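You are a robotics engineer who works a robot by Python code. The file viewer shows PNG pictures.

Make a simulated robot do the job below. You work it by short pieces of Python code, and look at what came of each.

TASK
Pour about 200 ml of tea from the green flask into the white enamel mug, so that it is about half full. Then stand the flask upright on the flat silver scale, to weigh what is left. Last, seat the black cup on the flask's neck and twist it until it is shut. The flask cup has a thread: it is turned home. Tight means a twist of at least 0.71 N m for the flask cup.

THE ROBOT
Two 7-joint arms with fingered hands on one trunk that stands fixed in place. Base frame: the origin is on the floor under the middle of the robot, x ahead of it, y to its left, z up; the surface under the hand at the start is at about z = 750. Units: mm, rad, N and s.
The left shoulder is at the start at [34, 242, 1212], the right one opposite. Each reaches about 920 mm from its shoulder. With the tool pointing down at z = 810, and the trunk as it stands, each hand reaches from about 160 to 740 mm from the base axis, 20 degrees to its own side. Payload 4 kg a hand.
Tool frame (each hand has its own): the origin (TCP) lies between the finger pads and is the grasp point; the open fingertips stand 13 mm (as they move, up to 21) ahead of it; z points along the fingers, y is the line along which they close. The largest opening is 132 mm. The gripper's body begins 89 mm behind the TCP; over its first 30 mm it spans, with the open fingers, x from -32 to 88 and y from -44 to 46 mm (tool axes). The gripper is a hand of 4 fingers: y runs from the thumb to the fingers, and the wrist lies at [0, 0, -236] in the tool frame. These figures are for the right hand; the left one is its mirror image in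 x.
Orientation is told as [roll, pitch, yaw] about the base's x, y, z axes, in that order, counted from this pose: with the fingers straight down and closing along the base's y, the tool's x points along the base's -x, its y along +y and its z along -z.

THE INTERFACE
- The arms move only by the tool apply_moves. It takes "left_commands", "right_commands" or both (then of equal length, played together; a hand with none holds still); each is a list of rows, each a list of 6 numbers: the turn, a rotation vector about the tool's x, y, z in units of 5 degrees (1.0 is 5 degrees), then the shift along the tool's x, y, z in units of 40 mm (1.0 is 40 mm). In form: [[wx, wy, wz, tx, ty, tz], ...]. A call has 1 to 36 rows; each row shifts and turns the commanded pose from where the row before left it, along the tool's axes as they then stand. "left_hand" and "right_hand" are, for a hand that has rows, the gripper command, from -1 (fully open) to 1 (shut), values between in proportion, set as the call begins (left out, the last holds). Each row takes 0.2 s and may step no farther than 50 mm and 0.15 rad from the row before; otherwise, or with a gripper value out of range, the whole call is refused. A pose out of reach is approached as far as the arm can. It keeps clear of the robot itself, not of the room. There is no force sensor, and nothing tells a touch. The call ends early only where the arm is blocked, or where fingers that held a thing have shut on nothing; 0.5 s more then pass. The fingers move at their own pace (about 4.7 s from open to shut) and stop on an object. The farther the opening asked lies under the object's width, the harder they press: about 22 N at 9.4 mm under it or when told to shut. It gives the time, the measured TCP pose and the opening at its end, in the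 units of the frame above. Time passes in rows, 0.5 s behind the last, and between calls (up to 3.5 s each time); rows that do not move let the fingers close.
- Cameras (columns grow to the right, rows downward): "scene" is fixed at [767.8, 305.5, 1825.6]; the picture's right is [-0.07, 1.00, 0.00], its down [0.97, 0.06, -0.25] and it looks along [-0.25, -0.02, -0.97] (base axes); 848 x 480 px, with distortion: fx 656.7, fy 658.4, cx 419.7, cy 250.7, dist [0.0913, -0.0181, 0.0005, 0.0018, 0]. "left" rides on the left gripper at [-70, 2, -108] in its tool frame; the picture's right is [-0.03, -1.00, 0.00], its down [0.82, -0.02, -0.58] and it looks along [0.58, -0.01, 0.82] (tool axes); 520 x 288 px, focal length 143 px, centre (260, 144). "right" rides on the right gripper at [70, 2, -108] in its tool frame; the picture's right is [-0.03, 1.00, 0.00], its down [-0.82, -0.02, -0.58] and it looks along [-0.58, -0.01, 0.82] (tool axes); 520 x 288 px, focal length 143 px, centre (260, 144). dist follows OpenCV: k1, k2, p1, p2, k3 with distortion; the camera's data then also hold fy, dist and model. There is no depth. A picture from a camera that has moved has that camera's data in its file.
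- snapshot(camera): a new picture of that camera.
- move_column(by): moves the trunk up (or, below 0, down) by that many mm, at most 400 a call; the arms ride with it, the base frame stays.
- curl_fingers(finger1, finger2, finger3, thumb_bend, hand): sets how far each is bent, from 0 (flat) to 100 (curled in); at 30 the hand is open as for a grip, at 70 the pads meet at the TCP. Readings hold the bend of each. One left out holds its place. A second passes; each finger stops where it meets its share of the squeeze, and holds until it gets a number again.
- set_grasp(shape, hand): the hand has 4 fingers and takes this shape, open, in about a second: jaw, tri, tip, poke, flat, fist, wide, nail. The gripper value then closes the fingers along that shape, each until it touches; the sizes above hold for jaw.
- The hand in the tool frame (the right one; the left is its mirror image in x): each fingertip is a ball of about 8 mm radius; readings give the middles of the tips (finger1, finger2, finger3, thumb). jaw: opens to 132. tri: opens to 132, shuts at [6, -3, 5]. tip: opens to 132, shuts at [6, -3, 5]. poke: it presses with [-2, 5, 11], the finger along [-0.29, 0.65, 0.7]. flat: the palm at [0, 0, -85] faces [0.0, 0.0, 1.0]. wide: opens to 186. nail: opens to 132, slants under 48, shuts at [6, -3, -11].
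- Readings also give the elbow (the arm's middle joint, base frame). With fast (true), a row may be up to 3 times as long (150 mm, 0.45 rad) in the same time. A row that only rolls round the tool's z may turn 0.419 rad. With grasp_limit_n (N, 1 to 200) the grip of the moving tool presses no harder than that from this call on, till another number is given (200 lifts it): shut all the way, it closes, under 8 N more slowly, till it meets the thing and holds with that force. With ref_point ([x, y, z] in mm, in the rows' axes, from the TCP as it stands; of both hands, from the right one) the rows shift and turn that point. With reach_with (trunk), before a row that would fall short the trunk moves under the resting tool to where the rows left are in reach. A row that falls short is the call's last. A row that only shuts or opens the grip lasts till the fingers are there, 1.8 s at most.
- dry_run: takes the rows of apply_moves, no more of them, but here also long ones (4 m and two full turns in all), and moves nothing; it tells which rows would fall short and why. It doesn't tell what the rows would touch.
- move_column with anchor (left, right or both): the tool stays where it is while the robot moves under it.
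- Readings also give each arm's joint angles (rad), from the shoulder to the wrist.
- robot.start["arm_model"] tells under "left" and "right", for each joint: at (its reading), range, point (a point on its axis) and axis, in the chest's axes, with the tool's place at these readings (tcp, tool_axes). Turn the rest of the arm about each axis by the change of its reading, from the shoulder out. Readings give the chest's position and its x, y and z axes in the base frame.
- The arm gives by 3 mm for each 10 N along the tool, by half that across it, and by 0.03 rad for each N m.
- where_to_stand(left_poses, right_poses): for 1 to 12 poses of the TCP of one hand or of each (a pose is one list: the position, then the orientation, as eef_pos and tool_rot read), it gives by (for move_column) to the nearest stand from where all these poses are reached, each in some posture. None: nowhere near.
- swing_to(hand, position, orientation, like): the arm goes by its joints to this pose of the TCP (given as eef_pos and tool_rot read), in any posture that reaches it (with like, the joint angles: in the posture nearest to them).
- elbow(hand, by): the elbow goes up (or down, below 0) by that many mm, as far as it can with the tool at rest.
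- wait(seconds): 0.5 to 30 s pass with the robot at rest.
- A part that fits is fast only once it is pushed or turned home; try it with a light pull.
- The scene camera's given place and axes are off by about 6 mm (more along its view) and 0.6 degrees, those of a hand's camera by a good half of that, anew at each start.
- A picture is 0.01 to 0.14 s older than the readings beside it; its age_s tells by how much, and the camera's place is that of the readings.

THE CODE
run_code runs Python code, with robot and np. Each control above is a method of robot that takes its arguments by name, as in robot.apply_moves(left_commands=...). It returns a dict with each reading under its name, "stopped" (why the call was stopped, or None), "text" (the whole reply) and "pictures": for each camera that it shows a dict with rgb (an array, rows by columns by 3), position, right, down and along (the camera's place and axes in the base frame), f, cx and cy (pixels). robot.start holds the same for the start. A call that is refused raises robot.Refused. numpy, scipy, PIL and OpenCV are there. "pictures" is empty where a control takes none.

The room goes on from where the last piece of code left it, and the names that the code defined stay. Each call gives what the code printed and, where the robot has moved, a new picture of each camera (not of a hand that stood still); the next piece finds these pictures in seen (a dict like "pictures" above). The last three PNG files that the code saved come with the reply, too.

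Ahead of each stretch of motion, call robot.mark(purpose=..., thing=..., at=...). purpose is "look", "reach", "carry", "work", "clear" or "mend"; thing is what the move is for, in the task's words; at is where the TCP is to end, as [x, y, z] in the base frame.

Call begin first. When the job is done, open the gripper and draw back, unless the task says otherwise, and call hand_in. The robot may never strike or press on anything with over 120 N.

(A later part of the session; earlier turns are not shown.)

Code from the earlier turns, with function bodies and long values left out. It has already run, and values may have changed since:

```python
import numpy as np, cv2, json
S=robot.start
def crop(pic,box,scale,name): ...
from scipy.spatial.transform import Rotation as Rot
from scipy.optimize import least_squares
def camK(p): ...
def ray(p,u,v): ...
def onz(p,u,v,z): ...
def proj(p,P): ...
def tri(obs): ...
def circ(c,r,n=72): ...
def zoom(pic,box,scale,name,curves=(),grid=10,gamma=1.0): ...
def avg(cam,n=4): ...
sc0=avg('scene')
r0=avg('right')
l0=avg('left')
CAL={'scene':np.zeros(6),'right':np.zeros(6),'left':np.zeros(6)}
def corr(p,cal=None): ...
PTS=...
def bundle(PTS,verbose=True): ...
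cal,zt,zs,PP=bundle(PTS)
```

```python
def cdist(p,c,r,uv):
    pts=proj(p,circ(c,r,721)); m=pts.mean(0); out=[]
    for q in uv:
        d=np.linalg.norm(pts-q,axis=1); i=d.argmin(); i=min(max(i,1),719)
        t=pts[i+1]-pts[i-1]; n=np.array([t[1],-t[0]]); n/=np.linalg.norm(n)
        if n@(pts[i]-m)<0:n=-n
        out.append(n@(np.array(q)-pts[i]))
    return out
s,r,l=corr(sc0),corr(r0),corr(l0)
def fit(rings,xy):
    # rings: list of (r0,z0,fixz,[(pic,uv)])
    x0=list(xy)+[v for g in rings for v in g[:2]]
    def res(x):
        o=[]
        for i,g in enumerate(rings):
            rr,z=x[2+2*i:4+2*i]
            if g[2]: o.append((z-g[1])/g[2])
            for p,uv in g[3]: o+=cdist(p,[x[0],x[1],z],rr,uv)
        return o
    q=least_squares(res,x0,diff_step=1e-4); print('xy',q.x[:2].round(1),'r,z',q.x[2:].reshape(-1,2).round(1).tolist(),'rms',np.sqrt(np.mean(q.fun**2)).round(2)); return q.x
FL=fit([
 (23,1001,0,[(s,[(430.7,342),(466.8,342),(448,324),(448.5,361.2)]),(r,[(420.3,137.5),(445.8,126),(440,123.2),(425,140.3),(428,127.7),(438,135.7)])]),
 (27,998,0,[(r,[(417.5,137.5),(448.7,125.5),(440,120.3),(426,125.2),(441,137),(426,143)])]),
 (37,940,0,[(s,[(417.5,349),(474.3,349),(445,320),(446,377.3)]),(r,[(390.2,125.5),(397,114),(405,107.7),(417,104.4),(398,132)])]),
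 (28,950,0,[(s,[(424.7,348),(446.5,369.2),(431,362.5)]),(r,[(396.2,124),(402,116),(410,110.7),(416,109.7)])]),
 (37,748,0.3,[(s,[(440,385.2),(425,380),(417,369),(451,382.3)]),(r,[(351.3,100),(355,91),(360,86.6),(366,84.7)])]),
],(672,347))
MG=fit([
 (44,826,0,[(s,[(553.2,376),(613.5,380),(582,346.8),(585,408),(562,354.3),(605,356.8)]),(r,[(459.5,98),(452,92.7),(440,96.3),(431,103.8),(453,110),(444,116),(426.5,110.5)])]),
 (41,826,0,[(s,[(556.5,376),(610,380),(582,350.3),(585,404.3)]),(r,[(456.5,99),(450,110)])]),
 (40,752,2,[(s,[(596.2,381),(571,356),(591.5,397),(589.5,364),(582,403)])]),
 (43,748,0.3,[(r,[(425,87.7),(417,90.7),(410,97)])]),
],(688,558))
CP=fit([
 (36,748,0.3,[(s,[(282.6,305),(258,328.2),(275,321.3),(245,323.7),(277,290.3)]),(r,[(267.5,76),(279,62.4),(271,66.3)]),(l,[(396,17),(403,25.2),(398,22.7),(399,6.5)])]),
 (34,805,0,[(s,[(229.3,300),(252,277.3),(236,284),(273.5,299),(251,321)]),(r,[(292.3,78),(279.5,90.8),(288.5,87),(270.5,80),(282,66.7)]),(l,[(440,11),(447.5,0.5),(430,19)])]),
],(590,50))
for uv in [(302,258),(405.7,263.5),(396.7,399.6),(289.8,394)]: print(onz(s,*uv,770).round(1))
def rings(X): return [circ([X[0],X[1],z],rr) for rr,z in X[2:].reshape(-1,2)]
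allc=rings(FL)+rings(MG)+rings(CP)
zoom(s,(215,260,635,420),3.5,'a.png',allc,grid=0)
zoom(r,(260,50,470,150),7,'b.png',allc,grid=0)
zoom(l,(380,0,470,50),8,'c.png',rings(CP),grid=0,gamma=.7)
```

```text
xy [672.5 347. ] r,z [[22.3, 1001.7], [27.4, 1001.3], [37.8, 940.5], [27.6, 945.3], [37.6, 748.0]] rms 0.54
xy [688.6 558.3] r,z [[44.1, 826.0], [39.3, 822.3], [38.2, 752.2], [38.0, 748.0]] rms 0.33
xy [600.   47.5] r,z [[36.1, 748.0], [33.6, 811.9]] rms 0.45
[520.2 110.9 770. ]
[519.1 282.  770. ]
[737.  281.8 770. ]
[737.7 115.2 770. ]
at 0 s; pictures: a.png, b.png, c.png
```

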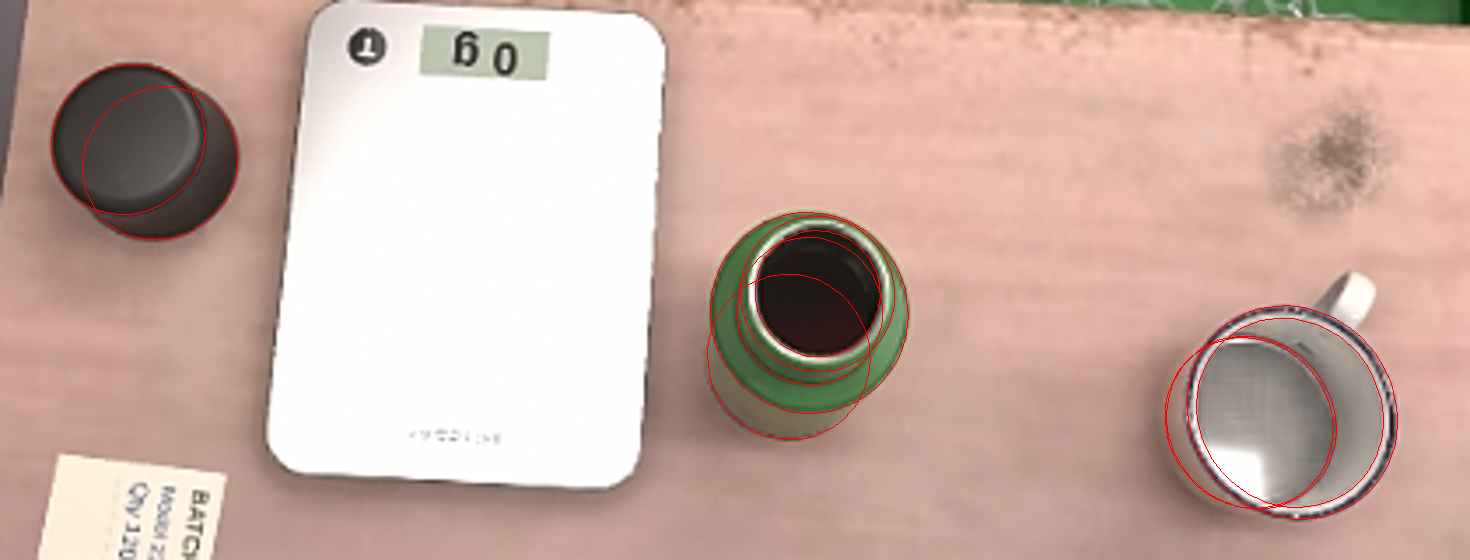

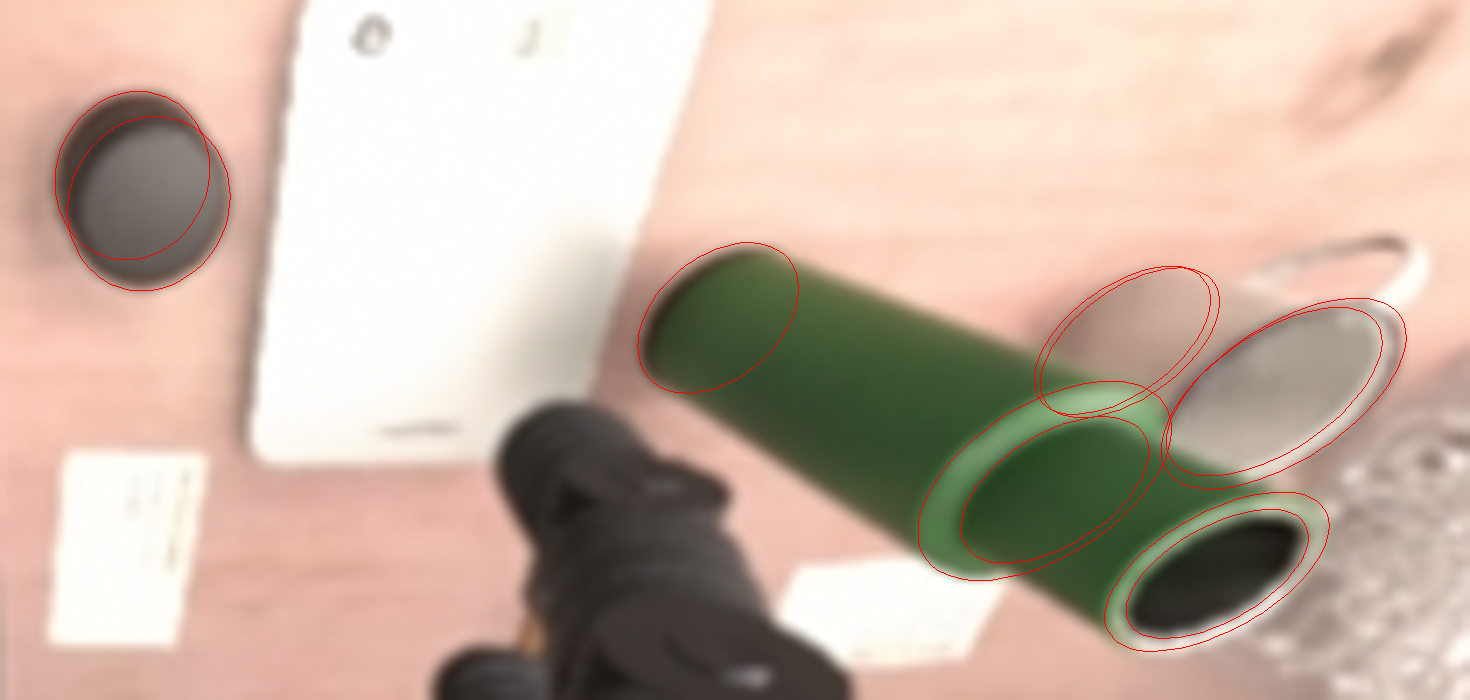

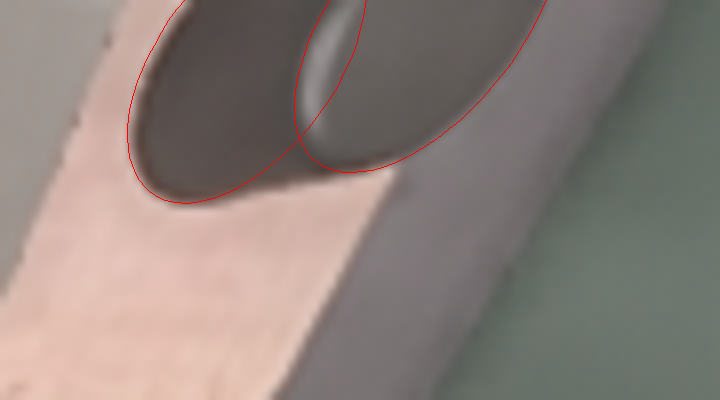

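```python
R0=np.diag([-1.,1,-1])
def rpy2R(rpy): return Rot.from_euler('xyz',rpy).as_matrix()@R0
def R2rpy(R): return Rot.from_matrix(R@R0.T).as_euler('xyz')
Rx=lambda a:Rot.from_rotvec([a,0,0]).as_matrix()
Ry=lambda a:Rot.from_rotvec([0,a,0]).as_matrix()
Rz=lambda a:Rot.from_rotvec([0,0,a]).as_matrix()
D=np.radians
def pose(st,h): return np.array(st[h+'_eef_pos'],float),rpy2R(st[h+'_tool_rot'])
def fk(h,q,st):
    m=S['arm_model'][h]; R=np.eye(3);t=np.zeros(3);pts=[]
    for i in range(7):
        a=np.array(m['axis'][i]);a=a/np.linalg.norm(a);p=np.array(m['point'][i])
        pts.append(R@p+t)
        Ri=Rot.from_rotvec(a*(q[i]-m['at'][i])).as_matrix()
        t=t+R@(p-Ri@p);R=R@Ri
    C=np.array(st['chest axes']).T;c=np.array(st['chest position'])
    return C@(R@np.array(m['tcp'])+t)+c, C@R@np.array(m['tool_axes']).T, np.array(pts)@C.T+c
def ik(h,P,R,q0,st,w=0.5):
    lo,hi=np.array(S['arm_model'][h]['range']).T
    def res(q):
        p,Rr,_=fk(h,q,st); return np.r_[p-P,200*Rot.from_matrix(Rr@R.T).as_rotvec(),w*(q-q0)]
    o=least_squares(res,np.clip(q0,lo+1e-3,hi-1e-3),bounds=(lo,hi)); return o.x,np.linalg.norm(o.fun[:6])
def rows(start,path):
    P,R=start;out=[]
    for P2,R2 in path:
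        out.append(list(Rot.from_matrix(R.T@R2).as_rotvec()/D(5))+list(R.T@(np.array(P2)-P)/40)); P,R=np.array(P2),R2
    return [[float(v) for v in r_] for r_ in out]
def slerp(Ra,Rb,t): return Ra@Rot.from_rotvec(t*Rot.from_matrix(Ra.T@Rb).as_rotvec()).as_matrix()
def ease(n,a=0.25):
    t=(np.arange(n)+0.5)/n; v=np.minimum(1,np.minimum(t,1-t)/a); return np.cumsum(v)/v.sum()
def bez(ps,t):
    ps=[np.array(p,float) for p in ps]
    while len(ps)>1: ps=[a*(1-t)+b*t for a,b in zip(ps[:-1],ps[1:])]
    return ps[0]
def bezs(ps,ts):
    u=np.linspace(0,1,400);c=np.array([bez(ps,t) for t in u]);L=np.r_[0,np.cumsum(np.linalg.norm(np.diff(c,axis=0),axis=1))]
    return [bez(ps,np.interp(t*L[-1],L,u)) for t in ts]
def chk(rw):
    a=np.array(rw);print('rows',len(a),'max step',(np.linalg.norm(a[:,3:],axis=1).max()*40).round(1),'max turn',(np.linalg.norm(a[:,:3],axis=1).max()*D(5)).round(3))
print(fk('left',S['left_joint angles'],S)[:2])
CMD={h:pose(S,h) for h in('left','right')}
RS=Ry(-np.pi/2)@R0
print(RS.round(2))
ts=ease(16)
path=[(p,slerp(CMD['left'][1],RS,t)) for p,t in zip(bezs([CMD['left'][0],(470,400,1000),(480,347,850),(580,347,850)],ts),ts)]
rw=rows(CMD['left'],path);chk(rw)
print(robot.dry_run(left_commands=rw))
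ext=[(np.array([685,347,850.]),RS),(np.array([700,400,900.]),Rx(-D(45))@RS),(np.array([700,390,890.]),Rx(-D(92))@RS),(np.array([700,380,900.]),RS),(np.array([650,197,872.]),RS)]
print(robot.dry_run(left_commands=rows(CMD['left'],path+ext))['text'])
q=np.array(S['left_joint angles'])
for P,R in path+ext:
    q,e=ik('left',P,R,q,S);print(P.round(),q.round(2),round(e,1),fk('left',q,S)[2][3].round())
print(robot.where_to_stand(right_poses=[[635,197,1010,0,0,0]]))
print(robot.where_to_stand(left_poses=[[635,197,1010,0,0,0],[600,47,790,0,0,0],[635,197,1090,0,0,0]]))
sc1=avg('scene',12);sc1['cam']='scene'
p=dict(sc1);p['rgb']=(sc1['rgb']*4.5).clip(0,255)
zoom(p,(420,315,480,370),14,'a.png')
```

```text
(array([ 434.3066997 ,  471.86387966, 1191.06716089]), array([[-1.00008428e+00,  1.66003270e-03,  5.70948748e-04],
       [ 1.56554867e-03,  9.99998398e-01,  7.45941547e-04],
       [-5.69759513e-04,  7.57765061e-04, -1.00008523e+00]]))
[[-0.  0.  1.]
 [ 0.  1.  0.]
 [-1.  0. -0.]]
rows 16 max step 34.6 max turn 0.131
{'stopped': None, 'text': 'left hand would fall short: row 10 (row 10: joint 5 at its end (1 is at the shoulder); short by 27.0 mm and 0.105 rad; another posture of the arm reaches the last pose; with reach_with the robot looks for a place from which the rows are in reach)\nleft fingertips at the last pose, as now bent (base frame): [[586.0, 421.0, 870.0], [586.0, 421.0, 834.0], [586.0, 273.0, 834.0], [586.0, 273.0, 870.0]]', 'left hand would fall short': 'row 10 (row 10: joint 5 at its end (1 is at the shoulder); short by 27.0 mm and 0.105 rad; another posture of the arm reaches the last pose; with reach_with the robot looks for a place from which the rows are in reach)', 'left fingertips at the last pose, as now bent (base frame)': [[586.0, 421.0, 870.0], [586.0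, 421.0, 834.0], [586.0, 273.0, 834.0], [586.0, 273.0, 870.0]], 'pictures': {}}
left hand would fall short: row 10, 21 (row 10: joint 5 at its end (1 is at the shoulder); short by 27.0 mm and 0.105 rad; another posture of the arm reaches the last pose; with reach_with the robot looks for a place from which the rows are in reach)
left fingertips at the last pose, as now bent (base frame): [[656.0, 271.0, 893.0], [656.0, 271.0, 857.0], [656.0, 123.0, 857.0], [656.0, 123.0, 893.0]]
[ 434.  471. 1184.] [ 2.14  1.27 -1.62  1.67 -1.37  1.99 -1.13] 0.0 [ 152.  570. 1279.]
[ 436.  466. 1172.] [ 2.13  1.3  -1.62  1.73 -1.39  1.92 -1.11] 0.0 [ 143.  575. 1272.]
[ 440.  459. 1152.] [ 2.11  1.36 -1.63  1.83 -1.43  1.82 -1.08] 0.0 [ 129.  581. 1260.]
[ 445.  448. 1124.] [ 2.07  1.43 -1.64  1.96 -1.5   1.66 -1.03] 0.0 [ 108.  588. 1245.]
[ 451.  436. 1092.] [ 2.02  1.51 -1.68  2.1  -1.62  1.48 -0.97] 0.0 [  84.  593. 1230.]
[ 457.  424. 1061.] [ 1.97  1.57 -1.74  2.22 -1.79  1.29 -0.89] 0.0 [  64.  596. 1218.]
[ 463.  412. 1029.] [ 1.9   1.62 -1.82  2.31 -2.02  1.1  -0.77] 0.0 [  48.  597. 1209.]
[470. 400. 997.] [ 1.82  1.63 -1.93  2.37 -2.33  0.93 -0.58] 0.0 [  43.  597. 1203.]
[478. 389. 965.] [ 1.72  1.6  -2.05  2.37 -2.76  0.82 -0.28] 0.0 [  54.  596. 1201.]
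[488. 377. 934.] [-0.28  0.99  0.06  2.33 -2.86  0.89 -0.78] 0.0 [-1.00e+00  5.38e+02  1.02e+03]
[501. 366. 904.] [-0.26  0.5   0.15  2.24 -2.86  0.76 -1.29] 0.0 [-30. 414. 909.]
[520. 357. 877.] [-0.24  0.33  0.15  2.1  -2.86  0.52 -1.48] 0.0 [-32. 360. 885.]
[543. 350. 859.] [-0.19  0.28  0.11  1.94 -2.86  0.29 -1.55] 0.0 [-19. 343. 877.]
[563. 348. 852.] [-0.14  0.27  0.07  1.83 -2.86  0.14 -1.57] 0.0 [ -1. 339. 873.]
[576. 347. 850.] [-0.1   0.27  0.05  1.75 -2.86  0.05 -1.57] 0.0 [ 12. 338. 872.]
[580. 347. 850.] [-0.09  0.27  0.05  1.73 -2.86  0.02 -1.57] 0.0 [ 17. 339. 872.]
[685. 347. 850.] [ 0.22  0.28 -0.05  1.4  -2.86 -0.01 -1.57] 0.0 [122. 338. 883.]
[700. 400. 900.] [ 0.28  0.4  -0.02  1.43 -2.38  0.09 -1.16] 0.0 [137. 378. 901.]
[700. 390. 890.] [ 0.27  0.29  0.07  1.42 -1.99  0.14 -0.84] 0.0 [139. 346. 890.]
[700. 380. 900.] [ 0.27  0.37 -0.05  1.46 -2.78  0.1  -1.56] 0.0 [136. 369. 897.]
[650. 197. 872.] [ 0.11 -0.17  0.04  1.63 -2.86  0.12 -2.02] 0.0 [ 86. 185. 866.]
{'stopped': None, 'text': 'by: None', 'by': None, 'pictures': {}}
{'stopped': None, 'text': 'by: 0.0', 'by': 0.0, 'pictures': {}}
at 0 s; pictures: scene, a.png
```

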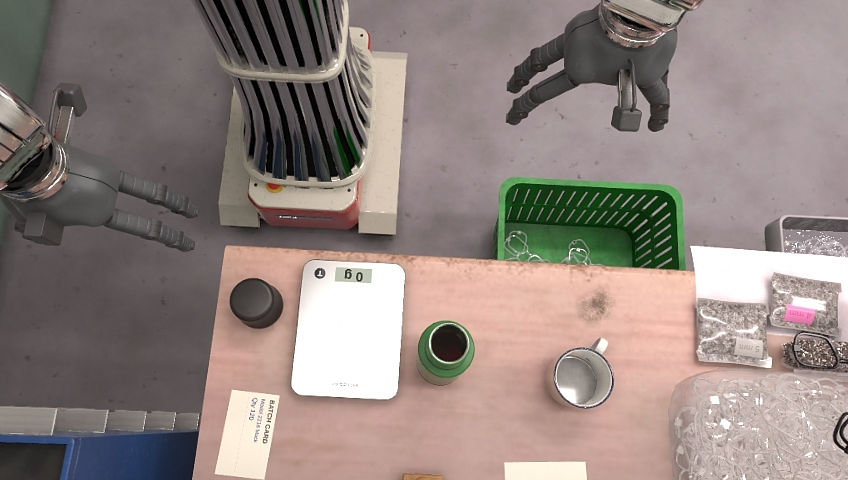

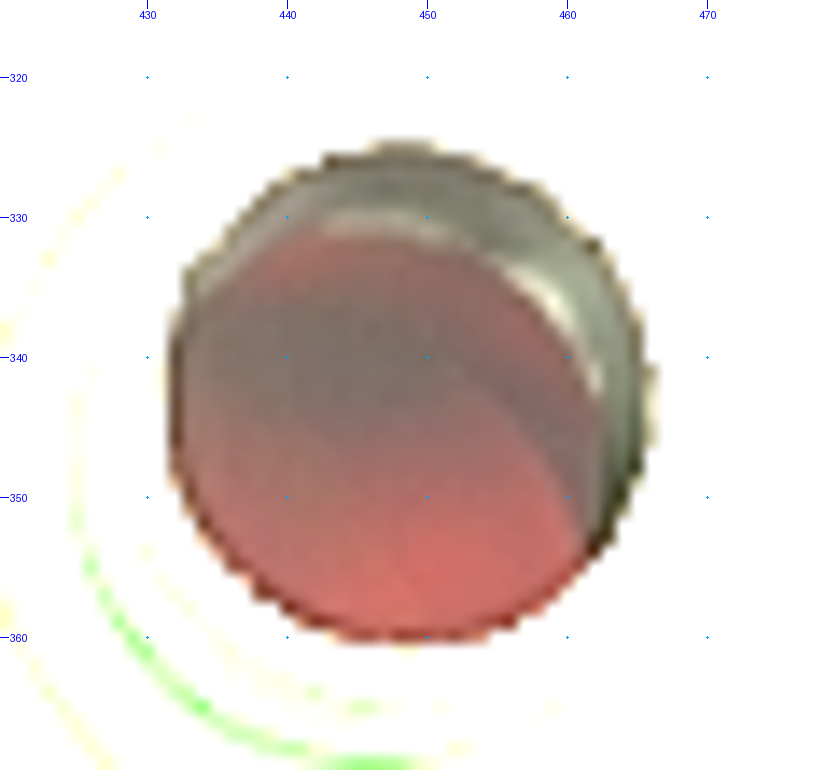

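```python
F0=np.array([672.5,347.,748.]);M0=np.array([688.6,558.3,826.]);C0=np.array([600.,47.5,748.]);SC=np.array([640.,197.,770.])
GH=100;DEP=8
def flask2tcp(base,Rf,RG): # flask base point, flask rotation, upright grasp orientation
    return base+Rf@(np.array([0,0,GH])+DEP*RG[:,2]),Rf@RG
for yaw in(-30,-40,-50):
    RG=Rz(D(yaw))@RS; a=RG[:,2]; d=RG[:,1]
    G=flask2tcp(F0,np.eye(3),RG)[0]
    ts=ease(18)
    path=[(p,slerp(CMD['left'][1],RG,t)) for p,t in zip(bezs([CMD['left'][0],G-230*a+[0,0,150],G-200*a,G-90*a],ts),ts)]
    ext=[(G,RG)]
    for th in(30,60,75,92):
        Rf=Rot.from_rotvec(-a*D(th)).as_matrix()
        lip=M0-15*d+[0,0,{30:190,60:100,75:40,92:25}[th]]
        ext.append(flask2tcp(lip-Rf@(22.3*d+[0,0,253]),Rf,RG))
    ext+= [flask2tcp(F0+[-50,50,60],np.eye(3),RG),flask2tcp(SC,np.eye(3),RG),flask2tcp(SC-90*a,np.eye(3),RG)]
    print(yaw,robot.dry_run(left_commands=rows(CMD['left'],path+ext))['text'])
    q=np.array(S['left_joint angles']);prev=CMD['left']
    for i,(P,R) in enumerate(path+ext):
        n=1 if i<18 else 5
        for t in np.arange(1,n+1)/n: q,e=ik('left',prev[0]*(1-t)+P*t,slerp(prev[1],R,t),q,S)
        prev=(P,R)
        if i%4==1 or i>=17: print(P.round(),q.round(2),round(e,1),fk('left',q,S)[2][3].round())
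```

```text
-30 left hand would fall short: row 12, 13, 14, 15, 16, 17, 18, 19, 20, 21, 22, 23, 24, 25, 26 (row 12: the arm can't take that pose from this posture; short by 18.0 mm and 0.07 rad; another posture of the arm reaches the last pose; with reach_with the robot looks for a place from which the rows are in reach)
left fingertips at the last pose, as now bent (base frame): [[611.0, 300.0, 890.0], [611.0, 300.0, 854.0], [537.0, 171.0, 854.0], [537.0, 171.0, 890.0]]
[ 436.  471. 1175.] [ 2.13  1.3  -1.62  1.7  -1.38  1.94 -1.14] 0.0 [ 145.  574. 1273.]
[ 460.  463. 1076.] [ 1.99  1.58 -1.71  1.99 -1.52  1.34 -1.27] 0.0 [  61.  596. 1219.]
[494. 448. 959.] [ 1.8   1.71 -2.05  2.02 -1.65  0.4  -1.54] 0.0 [  17.  596. 1195.]
[556. 414. 862.] [ 1.43  1.27 -2.3   1.6  -1.78 -0.7  -1.47] 0.0 [ 157.  572. 1168.]
[601. 388. 848.] [ 1.25  1.03 -2.23  1.3  -1.76 -1.01 -1.44] 0.0 [ 217.  532. 1121.]
[679. 343. 848.] [ 1.25  0.83 -2.19  1.1  -1.7  -0.93 -1.37] 0.0 [ 268.  485. 1102.]
[640. 458. 895.] [ 1.38  1.03 -2.32  1.1  -1.86 -1.03 -0.63] 0.0 [ 226.  533. 1143.]
[616. 417. 869.] [ 1.34  1.03 -2.32  1.25 -1.77 -1.03 -0.29] 0.0 [ 222.  533. 1137.]
[611. 408. 848.] [ 1.29  0.99 -2.33  1.21 -1.74 -1.07 -0.05] 0.0 [ 229.  525. 1123.]
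[612. 410. 879.] [ 1.39  1.05 -2.35  1.31 -1.76 -1.01  0.24] 0.0 [ 218.  538. 1146.]
[629. 393. 908.] [ 1.41  1.09 -2.24  1.38 -1.79 -0.89 -1.38] 0.0 [ 212.  544. 1155.]
[647. 193. 870.] [ 1.26  0.79 -2.09  1.51 -1.33 -0.85 -1.95] 0.0 [ 280.  474. 1104.]
[569. 238. 870.] [ 1.25  0.99 -2.15  1.73 -1.42 -0.92 -1.99] 0.0 [ 229.  523. 1117.]
-40 left hand would fall short: row 12, 15, 16, 17, 18, 19, 20, 25, 26 (row 12: joint 7 at its end (1 is at the shoulder); short by 23.0 mm and 0.087 rad; another posture of the arm reaches the last pose; with reach_with the robot looks for a place from which the rows are in reach)
left fingertips at the last pose, as now bent (base frame): [[629.0, 303.0, 890.0], [630.0, 303.0, 854.0], [534.0, 190.0, 854.0], [534.0, 190.0, 890.0]]
[ 438.  474. 1175.] [ 2.13  1.29 -1.62  1.69 -1.38  1.94 -1.16] 0.0 [ 145.  574. 1273.]
[ 471.  478. 1078.] [ 1.98  1.56 -1.71  1.89 -1.46  1.34 -1.39] 0.0 [  67.  595. 1221.]
[510. 471. 961.] [ 1.82  1.65 -2.06  1.84 -1.1   0.47 -2.11] 0.0 [  35.  597. 1198.]
[569. 433. 862.] [ 0.07  0.76  0.08  1.37 -1.01  0.83 -3.  ] 0.0 [ 69. 486. 958.]
[610. 400. 848.] [ 0.32  0.29  0.53  1.23 -1.57  1.25 -3.  ] 26.4 [149. 357. 897.]
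[679. 342. 848.] [ 0.44  0.28  0.32  1.12 -1.57  1.06 -3.  ] 29.8 [188. 349. 911.]
[623. 468. 895.] [ 0.52  0.43  0.59  0.89 -1.51  1.42 -2.68] 0.0 [200. 405. 945.]
[593. 432. 869.] [ 0.37  0.34  0.61  1.09 -1.49  1.39 -2.13] 0.0 [162. 375. 909.]
[586. 424. 848.] [ 0.36  0.32  0.61  1.06 -1.48  1.38 -1.92] 0.0 [157. 370. 905.]
[587. 425. 879.] [ 0.34  0.33  0.61  1.17 -1.48  1.37 -1.52] 0.0 [152. 372. 904.]
[629. 392. 908.] [ 0.41  0.29  0.54  1.24 -1.57  1.29 -3.  ] 5.5 [175. 357. 908.]
[646. 192. 870.] [ 0.27  0.13  0.13  1.42 -1.57  0.85 -3.  ] 4.1 [140. 292. 878.]
[577. 250. 870.] [ 0.12  0.1   0.34  1.58 -1.57  1.05 -3.  ] 1.5 [ 88. 289. 865.]
-50 left hand would fall short: row 12, 15, 16, 17, 18, 19, 20, 24, 25, 26 (row 12: joint 7 at its end (1 is at the shoulder); short by 25.0 mm and 0.105 rad; another posture of the arm reaches the last pose; with reach_with the robot looks for a place from which the rows are in reach)
left fingertips at the last pose, as now bent (base frame): [[648.0, 304.0, 890.0], [648.0, 303.0, 854.0], [535.0, 208.0, 854.0], [535.0, 208.0, 890.0]]
[ 439.  475. 1176.] [ 2.13  1.29 -1.62  1.67 -1.37  1.94 -1.17] 0.0 [ 146.  574. 1273.]
[ 482.  491. 1081.] [ 1.97  1.53 -1.7   1.78 -1.39  1.35 -1.51] 0.0 [  78.  594. 1224.]
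[529. 492. 964.] [ 1.73  1.57 -1.97  1.63 -0.74  0.62 -2.46] 0.0 [  66.  596. 1204.]
[585. 450. 863.] [ 0.39  0.47  0.5   1.07 -1.56  1.44 -3.  ] 0.8 [163. 414. 930.]
[620. 410. 848.] [ 0.43  0.37  0.5   1.06 -1.57  1.4  -3.  ] 41.7 [180. 383. 921.]
[678. 341. 848.] [ 0.52  0.32  0.31  1.02 -1.57  1.23 -3.  ] 42.0 [209. 363. 928.]
[609. 481. 895.] [ 0.73  0.57  0.54  0.48 -1.55  1.64 -2.86] 0.0 [ 236.  445. 1003.]
[572. 450. 869.] [ 0.49  0.45  0.62  0.83 -1.5   1.62 -2.22] 0.0 [188. 411. 941.]
[565. 444. 848.] [ 0.47  0.44  0.62  0.8  -1.5   1.62 -2.01] 0.0 [183. 408. 937.]
[566. 445. 879.] [ 0.44  0.43  0.62  0.94 -1.48  1.61 -1.6 ] 0.0 [177. 405. 932.]
[628. 391. 908.] [ 0.49  0.34  0.52  1.1  -1.57  1.45 -3.  ] 16.6 [199. 376. 928.]
[645. 191. 870.] [ 0.36  0.15  0.17  1.32 -1.57  1.07 -3.  ] 11.4 [169. 300. 889.]
[587. 260. 870.] [ 0.26  0.15  0.39  1.42 -1.57  1.28 -3.  ] 8.7 [133. 307. 878.]
at 0 s; pictures: scene
```

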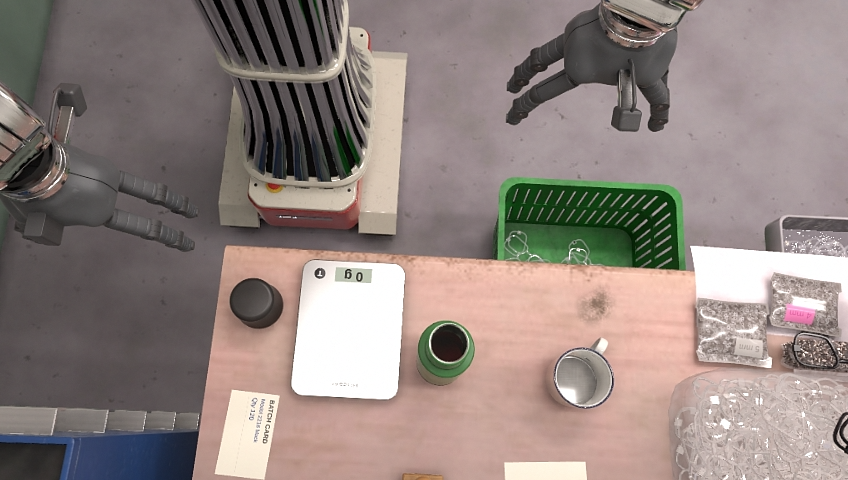

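```python
def mk(yaw,c1,c2,n=18,pw=1):
    RG=Rz(D(yaw))@RS; a=RG[:,2]; d=RG[:,1]
    G=flask2tcp(F0,np.eye(3),RG)[0]
    ts=ease(n)
    path=[(p,slerp(CMD['left'][1],RG,1-(1-t)**pw)) for p,t in zip(bezs([CMD['left'][0],G-c1*a+[0,0,150],G-c2*a,G-90*a],ts),ts)]
    ext=[(G,RG)]
    for th in(30,60,75,92):
        Rf=Rot.from_rotvec(-a*D(th)).as_matrix()
        lip=M0-15*d+[0,0,{30:190,60:100,75:40,92:25}[th]]
        ext.append(flask2tcp(lip-Rf@(22.3*d+[0,0,253]),Rf,RG))
    ext+= [flask2tcp(F0+[-50,50,60],np.eye(3),RG),flask2tcp(SC,np.eye(3),RG),flask2tcp(SC-90*a,np.eye(3),RG)]
    return path,ext
for yaw in(-10,-15,-20,-25,-30):
  for c1,c2,pw in((230,200,1),(170,150,1),(170,150,1.4)):
    path,ext=mk(yaw,c1,c2,pw=pw)
    print(yaw,c1,pw,robot.dry_run(left_commands=rows(CMD['left'],path+ext))['text'].split('\n')[0][:170])
```

```text
-10 230 1 left hand would fall short: row 11, 12, 13, 14, 15, 16, 17, 18, 19, 20, 21, 22, 23, 24, 25, 26 (row 11: joint 3, 5 at its end (1 is at the shoulder); short by 10.0 mm and
-10 170 1 left hand would fall short: row 11 (row 11: joint 5 at its end (1 is at the shoulder); short by 4.0 mm and 0.017 rad; another posture of the arm reaches the last pose; wi
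code9:6: RuntimeWarning: invalid value encountered in scalar power
  path=[(p,slerp(CMD['left'][1],RG,1-(1-t)**pw)) for p,t in zip(bezs([CMD['left'][0],G-c1*a+[0,0,150],G-c2*a,G-90*a],ts),ts)]
numpy/linalg/_linalg.py:2431: RuntimeWarning: invalid value encountered in det
  r = _umath_linalg.det(a, signature=signature)
Traceback (most recent call last):
  File "code9", line 17, in <module>
    print(yaw,c1,pw,robot.dry_run(left_commands=rows(CMD['left'],path+ext))['text'].split('\n')[0][:170])
                                                ~~~~^^^^^^^^^^^^^^^^^^^^^^
  File "code7", line 27, in rows
    out.append(list(Rot.from_matrix(R.T@R2).as_rotvec()/D(5))+list(R.T@(np.array(P2)-P)/40)); P,R=np.array(P2),R2
                    ~~~~~~~~~~~~~~~^^^^^^^^
numpy.linalg.LinAlgError: SVD did not converge
at 0 s; pictures: scene
```

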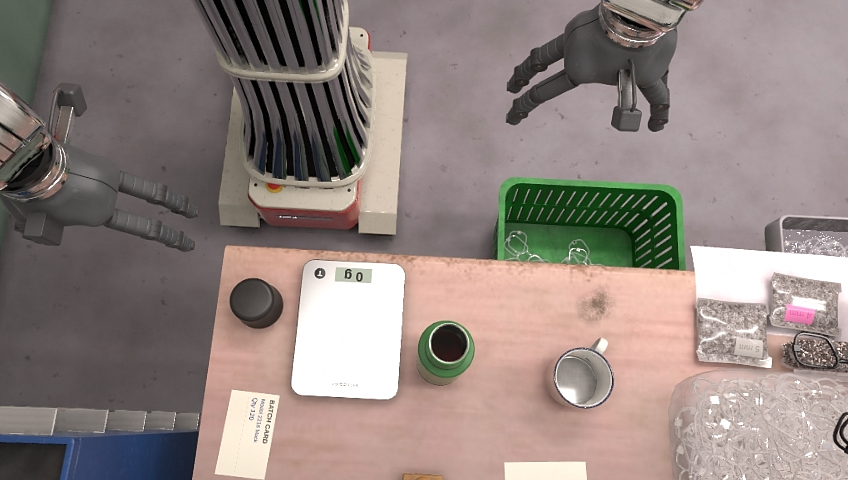

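```python
def ease(n,a=0.25):
    t=(np.arange(n)+0.5)/n; v=np.minimum(1,np.minimum(t,1-t)/a); return np.minimum(1,np.cumsum(v)/v.sum())
for yaw in(-10,-15,-20,-25,-30):
  for c1,c2,pw in((230,200,1),(170,150,1),(170,150,1.4)):
    path,ext=mk(yaw,c1,c2,pw=pw)
    print(yaw,c1,pw,robot.dry_run(left_commands=rows(CMD['left'],path+ext))['text'].split('\n')[0][:210])
```

```text
-10 230 1 left hand would fall short: row 11, 12, 13, 14, 15, 16, 17, 18, 19, 20, 21, 22, 23, 24, 25, 26 (row 11: joint 3, 5 at its end (1 is at the shoulder); short by 10.0 mm and 0.035 rad; another posture of the arm r
-10 170 1 left hand would fall short: row 11 (row 11: joint 5 at its end (1 is at the shoulder); short by 4.0 mm and 0.017 rad; another posture of the arm reaches the last pose; with reach_with the robot looks for a plac
-10 170 1.4 left hand would fall short: row 11, 12, 13, 14, 15, 16, 17, 18, 19, 20, 21, 22, 23, 24, 25, 26 (row 11: joint 3, 5 at its end (1 is at the shoulder); short by 31.0 mm and 0.122 rad; another posture of the arm r
-15 230 1 left hand would fall short: row 12, 13, 14, 15, 16, 17, 18, 19, 20, 21, 22, 23, 24, 25, 26 (row 12: joint 3, 5 at its end (1 is at the shoulder); short by 32.0 mm and 0.122 rad; another posture of the arm reach
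-15 170 1 left hand would fall short: row 12 (row 12: joint 5 at its end (1 is at the shoulder); short by 27.0 mm and 0.105 rad; another posture of the arm reaches the last pose; with reach_with the robot looks for a pla
-15 170 1.4 left hand would fall short: row 11, 12, 13, 14, 15, 16, 17, 18, 19, 20, 21, 22, 23, 24, 25, 26 (row 11: joint 5 at its end (1 is at the shoulder); short by 26.0 mm and 0.105 rad; another posture of the arm reac
-20 230 1 left hand would fall short: row 12, 13, 14, 15, 16, 17, 18, 19, 20, 21, 22, 23, 24, 25, 26 (row 12: joint 3, 5 at its end (1 is at the shoulder); short by 24.0 mm and 0.087 rad; another posture of the arm reach
-20 170 1 left hand would fall short: row 12, 13, 14, 15, 16, 17, 18, 19, 20, 21, 22, 23, 24 (row 12: joint 3, 5 at its end (1 is at the shoulder); short by 21.0 mm and 0.087 rad; another posture of the arm reaches the l
-20 170 1.4 left hand would fall short: row 11, 12, 13, 14, 15, 16, 17, 18, 19, 20, 21, 22, 23, 24, 25, 26 (row 11: joint 3, 5 at its end (1 is at the shoulder); short by 16.0 mm and 0.07 rad; another posture of the arm re
-25 230 1 left hand would fall short: row 12, 13, 14, 15, 16, 17, 18, 19, 20, 21, 22, 23 (row 12: joint 3, 5 at its end (1 is at the shoulder); short by 18.0 mm and 0.07 rad; another posture of the arm reaches the last p
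-25 170 1 left hand would fall short: row 12 (row 12: joint 5 at its end (1 is at the shoulder); short by 15.0 mm and 0.07 rad; another posture of the arm reaches the last pose; with reach_with the robot looks for a plac
-25 170 1.4 left hand would fall short: row 11, 12, 13, 14, 15, 16, 17, 18, 19, 20, 21, 22, 23 (row 11: joint 3, 5 at its end (1 is at the shoulder); short by 10.0 mm and 0.035 rad; another posture of the arm reaches the l
-30 230 1 left hand would fall short: row 12, 13, 14, 15, 16, 17, 18, 19, 20, 21, 22, 23, 24, 25, 26 (row 12: the arm can't take that pose from this posture; short by 18.0 mm and 0.07 rad; another posture of the arm reac
-30 170 1 every row is in reach
-30 170 1.4 left hand would fall short: row 11, 12, 13, 14, 15, 16, 17, 18, 19, 20, 21, 22, 23, 24, 25, 26 (row 11: the arm can't take that pose from this posture; short by 14.0 mm and 0.052 rad; another posture of the arm
at 0 s; pictures: scene
```

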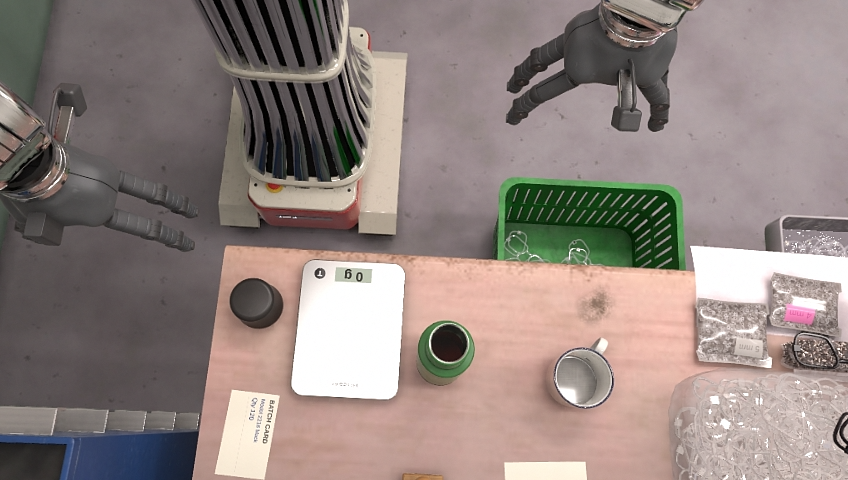

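```python
RG=Rz(D(-30))@RS; a=RG[:,2]; d=RG[:,1]
G=flask2tcp(F0,np.eye(3),RG)[0]; PRE=G-115*a+[0,0,5]
def ikj(h,P,R,q0,st,j,val):
    lo,hi=np.array(S['arm_model'][h]['range']).T
    def res(q):
        p,Rr,_=fk(h,q,st); return np.r_[p-P,200*Rot.from_matrix(Rr@R.T).as_rotvec(),20*(q[j]-val)]
    o=least_squares(res,np.clip(q0,lo+1e-3,hi-1e-3),bounds=(lo,hi)); return o.x,np.linalg.norm(o.fun[:6])
q=np.array([1.25,1.03,-2.23,1.3,-1.76,-1.01,-1.44]);fam={}
for j3 in(-2.3,-2.0,-1.7,-1.4,-1.1,-0.8):
    q,e=ikj('left',PRE,RG,q,S,2,j3);fam[j3]=q;print(q.round(2),round(e,1),fk('left',q,S)[2][3].round())
q0=np.array(S['left_joint angles'])
for t in np.linspace(0,1,11):
    P,R,_=fk('left',q0*(1-t)+fam[-1.7]*t,S); print(P.round(),R2rpy(R).round(2),[(P+R@[0,y,13]).round() for y in(82,-82)])
```

```text
[ 1.29  1.08 -2.3   1.36 -1.76 -1.04 -1.45] 0.0 [ 205.  543. 1132.]
[ 1.1   1.13 -2.    1.36 -1.9  -0.94 -1.42] 0.0 [ 180.  550. 1115.]
[ 0.9   1.16 -1.7   1.36 -2.04 -0.85 -1.37] 0.0 [ 159.  554. 1097.]
[ 0.69  1.16 -1.4   1.36 -2.19 -0.77 -1.31] 0.0 [ 140.  553. 1079.]
[ 0.49  1.13 -1.1   1.36 -2.37 -0.7  -1.21] 0.0 [ 122.  550. 1059.]
[ 0.31  1.07 -0.8   1.36 -2.61 -0.63 -1.07] 0.0 [ 103.  541. 1034.]
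[ 434.  472. 1191.] [ 0. -0. -0.] [array([ 434.,  554., 1178.]), array([ 434.,  390., 1178.])]
[ 500.  463. 1142.] [-0.06 -0.16  0.02] [array([ 501.,  544., 1124.]), array([ 503.,  380., 1134.])]
[ 559.  459. 1095.] [-0.11 -0.31  0.04] [array([ 562.,  539., 1074.]), array([ 564.,  376., 1091.])]
[ 608.  458. 1051.] [-0.14 -0.48  0.05] [array([ 615.,  538., 1029.]), array([ 614.,  375., 1050.])]
[ 647.  458. 1011.] [-0.17 -0.64  0.05] [array([659., 538., 989.]), array([ 651.,  375., 1011.])]
[672. 457. 974.] [-0.18 -0.8   0.03] [array([690., 536., 955.]), array([673., 374., 975.])]
[684. 453. 941.] [-0.19 -0.96 -0.02] [array([708., 531., 925.]), array([681., 370., 942.])]
[681. 444. 912.] [-0.18 -1.12 -0.08] [array([712., 520., 900.]), array([672., 362., 913.])]
[662. 432. 888.] [-0.17 -1.27 -0.17] [array([701., 505., 880.]), array([647., 350., 888.])]
[629. 416. 868.] [-0.15 -1.42 -0.28] [array([674., 486., 864.]), array([606., 336., 868.])]
solution.py:74: UserWarning: Gimbal lock detected. Setting third angle to zero since it is not possible to uniquely determine all angles.
[580. 401. 853.] [-0.52 -1.57  0.  ] [array([632., 465., 853.]), array([550., 323., 853.])]
at 0 s; pictures: none, as the robot has not moved
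```

```python
import warnings;warnings.filterwarnings('ignore')
def hybrid(h,qa,qb,Ps,ts,st,Rend,Pend):
    out=[];q=np.array(qa)
    for P,t in zip(Ps,ts):
        qi=np.array(qa)*(1-t)+np.array(qb)*t
        def res(x):
            qq=qi.copy();qq[[0,1,3]]=x;return fk(h,qq,st)[0]-P
        x=least_squares(res,q[[0,1,3]]).x;q=qi.copy();q[[0,1,3]]=x
        out.append((P,Rot.from_matrix(fk(h,q,st)[1]).as_matrix()))
    out[-1]=(Pend,Rend);return out
HP=np.array([[x,y,z] for x in(-35,35) for y in(-82,82) for z in(13,-40)]+[[x,y,-89] for x in(-88,32) for y in(-45,45)])
def clear(path,c,r,ztop,HP=HP):
    m=1e9
    for P,R in path:
        W=P+HP@R.T; dr=np.maximum(0,np.linalg.norm(W[:,:2]-c[:2],axis=1)-r);dz=np.maximum(0,W[:,2]-ztop);m=min(m,np.hypot(dr,dz).min())
    return round(m)
_,ext=mk(-30,170,150)
ts=ease(18);cands={}
for c1,c2 in((170,170),(200,190)):
  Ps=bezs([CMD['left'][0],G-c1*a+[0,0,150],G-c2*a,PRE],ts)
  for j3 in fam:
    path=hybrid('left',q0,fam[j3],Ps,ts,S,RG,PRE);cands[c1,j3]=path
    rw=rows(CMD['left'],path);chk(rw)
    print(c1,j3,clear(path,F0,38,1002),clear(path,M0,75,826),robot.dry_run(left_commands=rows(CMD['left'],path+ext))['text'].split('\n')[0][:170])
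```

```text
rows 18 max step 28.2 max turn 0.165
170 -2.3 87 34 every row is in reach
rows 18 max step 28.2 max turn 0.154
170 -2.0 87 34 every row is in reach
rows 18 max step 28.2 max turn 0.147
170 -1.7 87 34 every row is in reach
rows 18 max step 28.2 max turn 0.141
170 -1.4 87 34 every row is in reach
rows 18 max step 28.2 max turn 0.139
170 -1.1 87 34 every row is in reach
rows 18 max step 28.2 max turn 0.139
170 -0.8 87 34 left hand would fall short: row 13 (row 13: the arm can't take that pose from this posture; short by 17.0 mm and 0.07 rad; another posture of the arm reaches the last pos
rows 18 max step 28.6 max turn 0.165
200 -2.3 87 34 every row is in reach
rows 18 max step 28.6 max turn 0.153
200 -2.0 87 34 every row is in reach
rows 18 max step 28.6 max turn 0.144
200 -1.7 87 34 every row is in reach
rows 18 max step 28.6 max turn 0.138
200 -1.4 87 34 every row is in reach
rows 18 max step 28.6 max turn 0.138
200 -1.1 87 34 every row is in reach
rows 18 max step 28.6 max turn 0.145
200 -0.8 87 34 every row is in reach
at 0 s; pictures: scene
```

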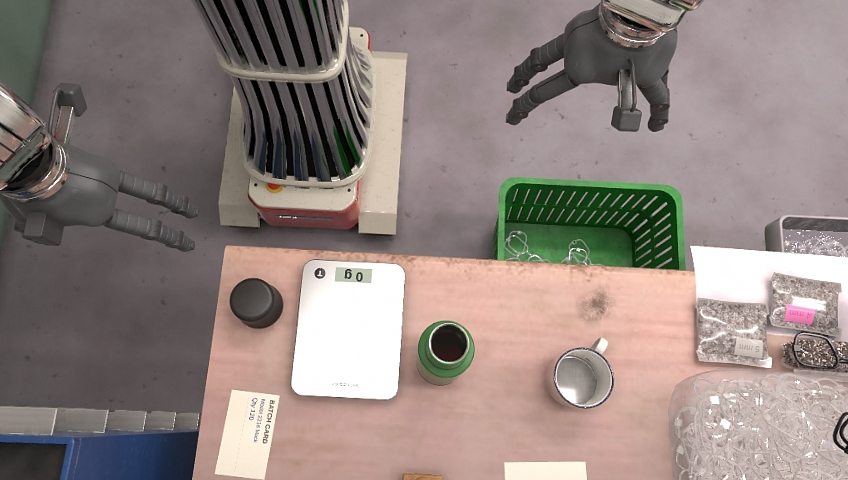

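```python
CMD={'left':(np.array([433.1,472.5,1188.0]),R0.copy()),'right':(np.array([583.2,-16.4,1149.4]),R0.copy())}
LAST=S
def report(o,hs):
    for h in hs:
        P,R=pose(o,h)
        print(h,'t',o['t'],'stop',o['stopped'],'pos',P,'dP',(P-CMD[h][0]).round(1),'dR',Rot.from_matrix(R@CMD[h][1].T).as_rotvec().round(4),'w',o[h+'_gripper_width'],'q',o[h+'_joint angles'])
def go(left=None,right=None,quiet=False,**kw):
    global LAST
    hs=[]
    for h,p in(('left',left),('right',right)):
        if p is not None: kw[h+'_commands']=rows(CMD[h],p);hs.append(h)
    o=robot.apply_moves(**kw);LAST=o
    for h,p in(('left',left),('right',right)):
        if p is not None: CMD[h]=(np.array(p[-1][0],float),p[-1][1])
    if not quiet or o['stopped']: report(o,hs)
    return o
robot.mark(purpose='reach',thing='green flask',at=G.tolist())
o=go(left=cands[200,-1.7])
print(o['text'],list(o['pictures']))
```

```text
left t 4.9 stop None pos [578.9 400.9 854.5] dP [-0.9  0.4  1.5] dR [-0.001   0.0057 -0.0004] w 131.9 q [1.164, 1.134, -2.077, 1.379, -1.868, -0.951, -1.429]
t: 4.9
left_eef_pos: [578.9, 400.9, 854.5]
left_tool_rot: [-0.689, -1.565, 0.165]
left_gripper_width: 131.9
left_shape: jaw
left_bend: [30.0, 30.0, 30.0, 30.0]
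left_fingertips: [[-18.9, 74.2, 4.4], [17.8, 73.2, 5.7], [17.7, -74.2, 5.1], [-17.7, -73.5, 5.1]]
left_joint angles: [1.164, 1.134, -2.077, 1.379, -1.868, -0.951, -1.429]
left_elbow: [184.3, 552.6, 1124.7]
right_eef_pos: [583.2, -16.3, 1149.4]
right_tool_rot: [0.001, 0.001, -0.001]
right_gripper_width: 131.8
right_shape: jaw
right_bend: [30.0, 30.0, 30.0, 30.0]
right_fingertips: [[17.7, 73.8, 4.7], [-18.1, 74.4, 5.1], [-17.9, -74.4, 4.9], [17.5, -73.6, 5.2]]
right_joint angles: [1.702, 0.077, -1.114, 1.056, 1.401, -2.011, -0.613]
right_elbow: [387.6, -240.9, 1253.7]
left joints allow a turn about the tool's z of: [1.571, -4.363]
trunk travel left (down, up): [-439.0, 317.0]
chest position: [15.4, -0.2, 1212.4]
chest axes: [[0.9986, -0.0002, -0.0537], [0.0002, 1.0, -0.0001], [0.0537, 0.0, 0.9986]] []
at 5 s; pictures: scene, left
```

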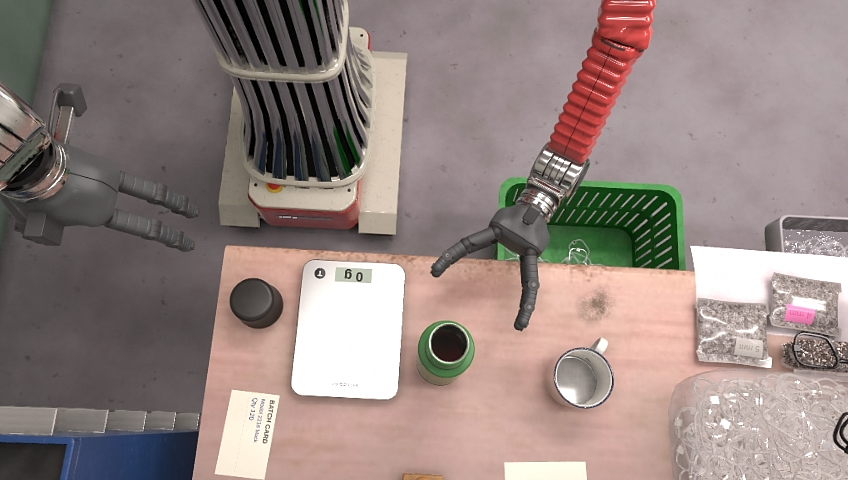

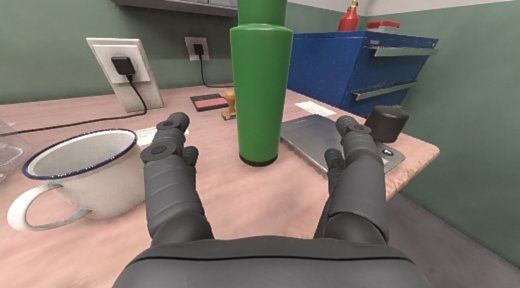

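```python
def avg(cam,n=4):
    ps=[robot.snapshot(camera=cam)['pictures'][cam] for i in range(n)]
    p=dict(ps[0]); p['rgb']=np.mean([np.asarray(q['rgb'],float) for q in ps],0); p['cam']=cam; return p
l1=avg('left');sc2=avg('scene')
zoom(corr(l1),(210,0,450,180),6,'a.png',allc,grid=10)
zoom(corr(l1),(0,110,180,240),7,'b.png',rings(MG),grid=10)
P,R=pose(LAST,'left');tips=P+np.array(LAST['left_fingertips'])@R.T
zoom(corr(sc2),(410,180,620,400),5,'c.png',[circ(t,8) for t in tips],grid=10)
```

```text
at 5 s; pictures: a.png, b.png, c.png
```

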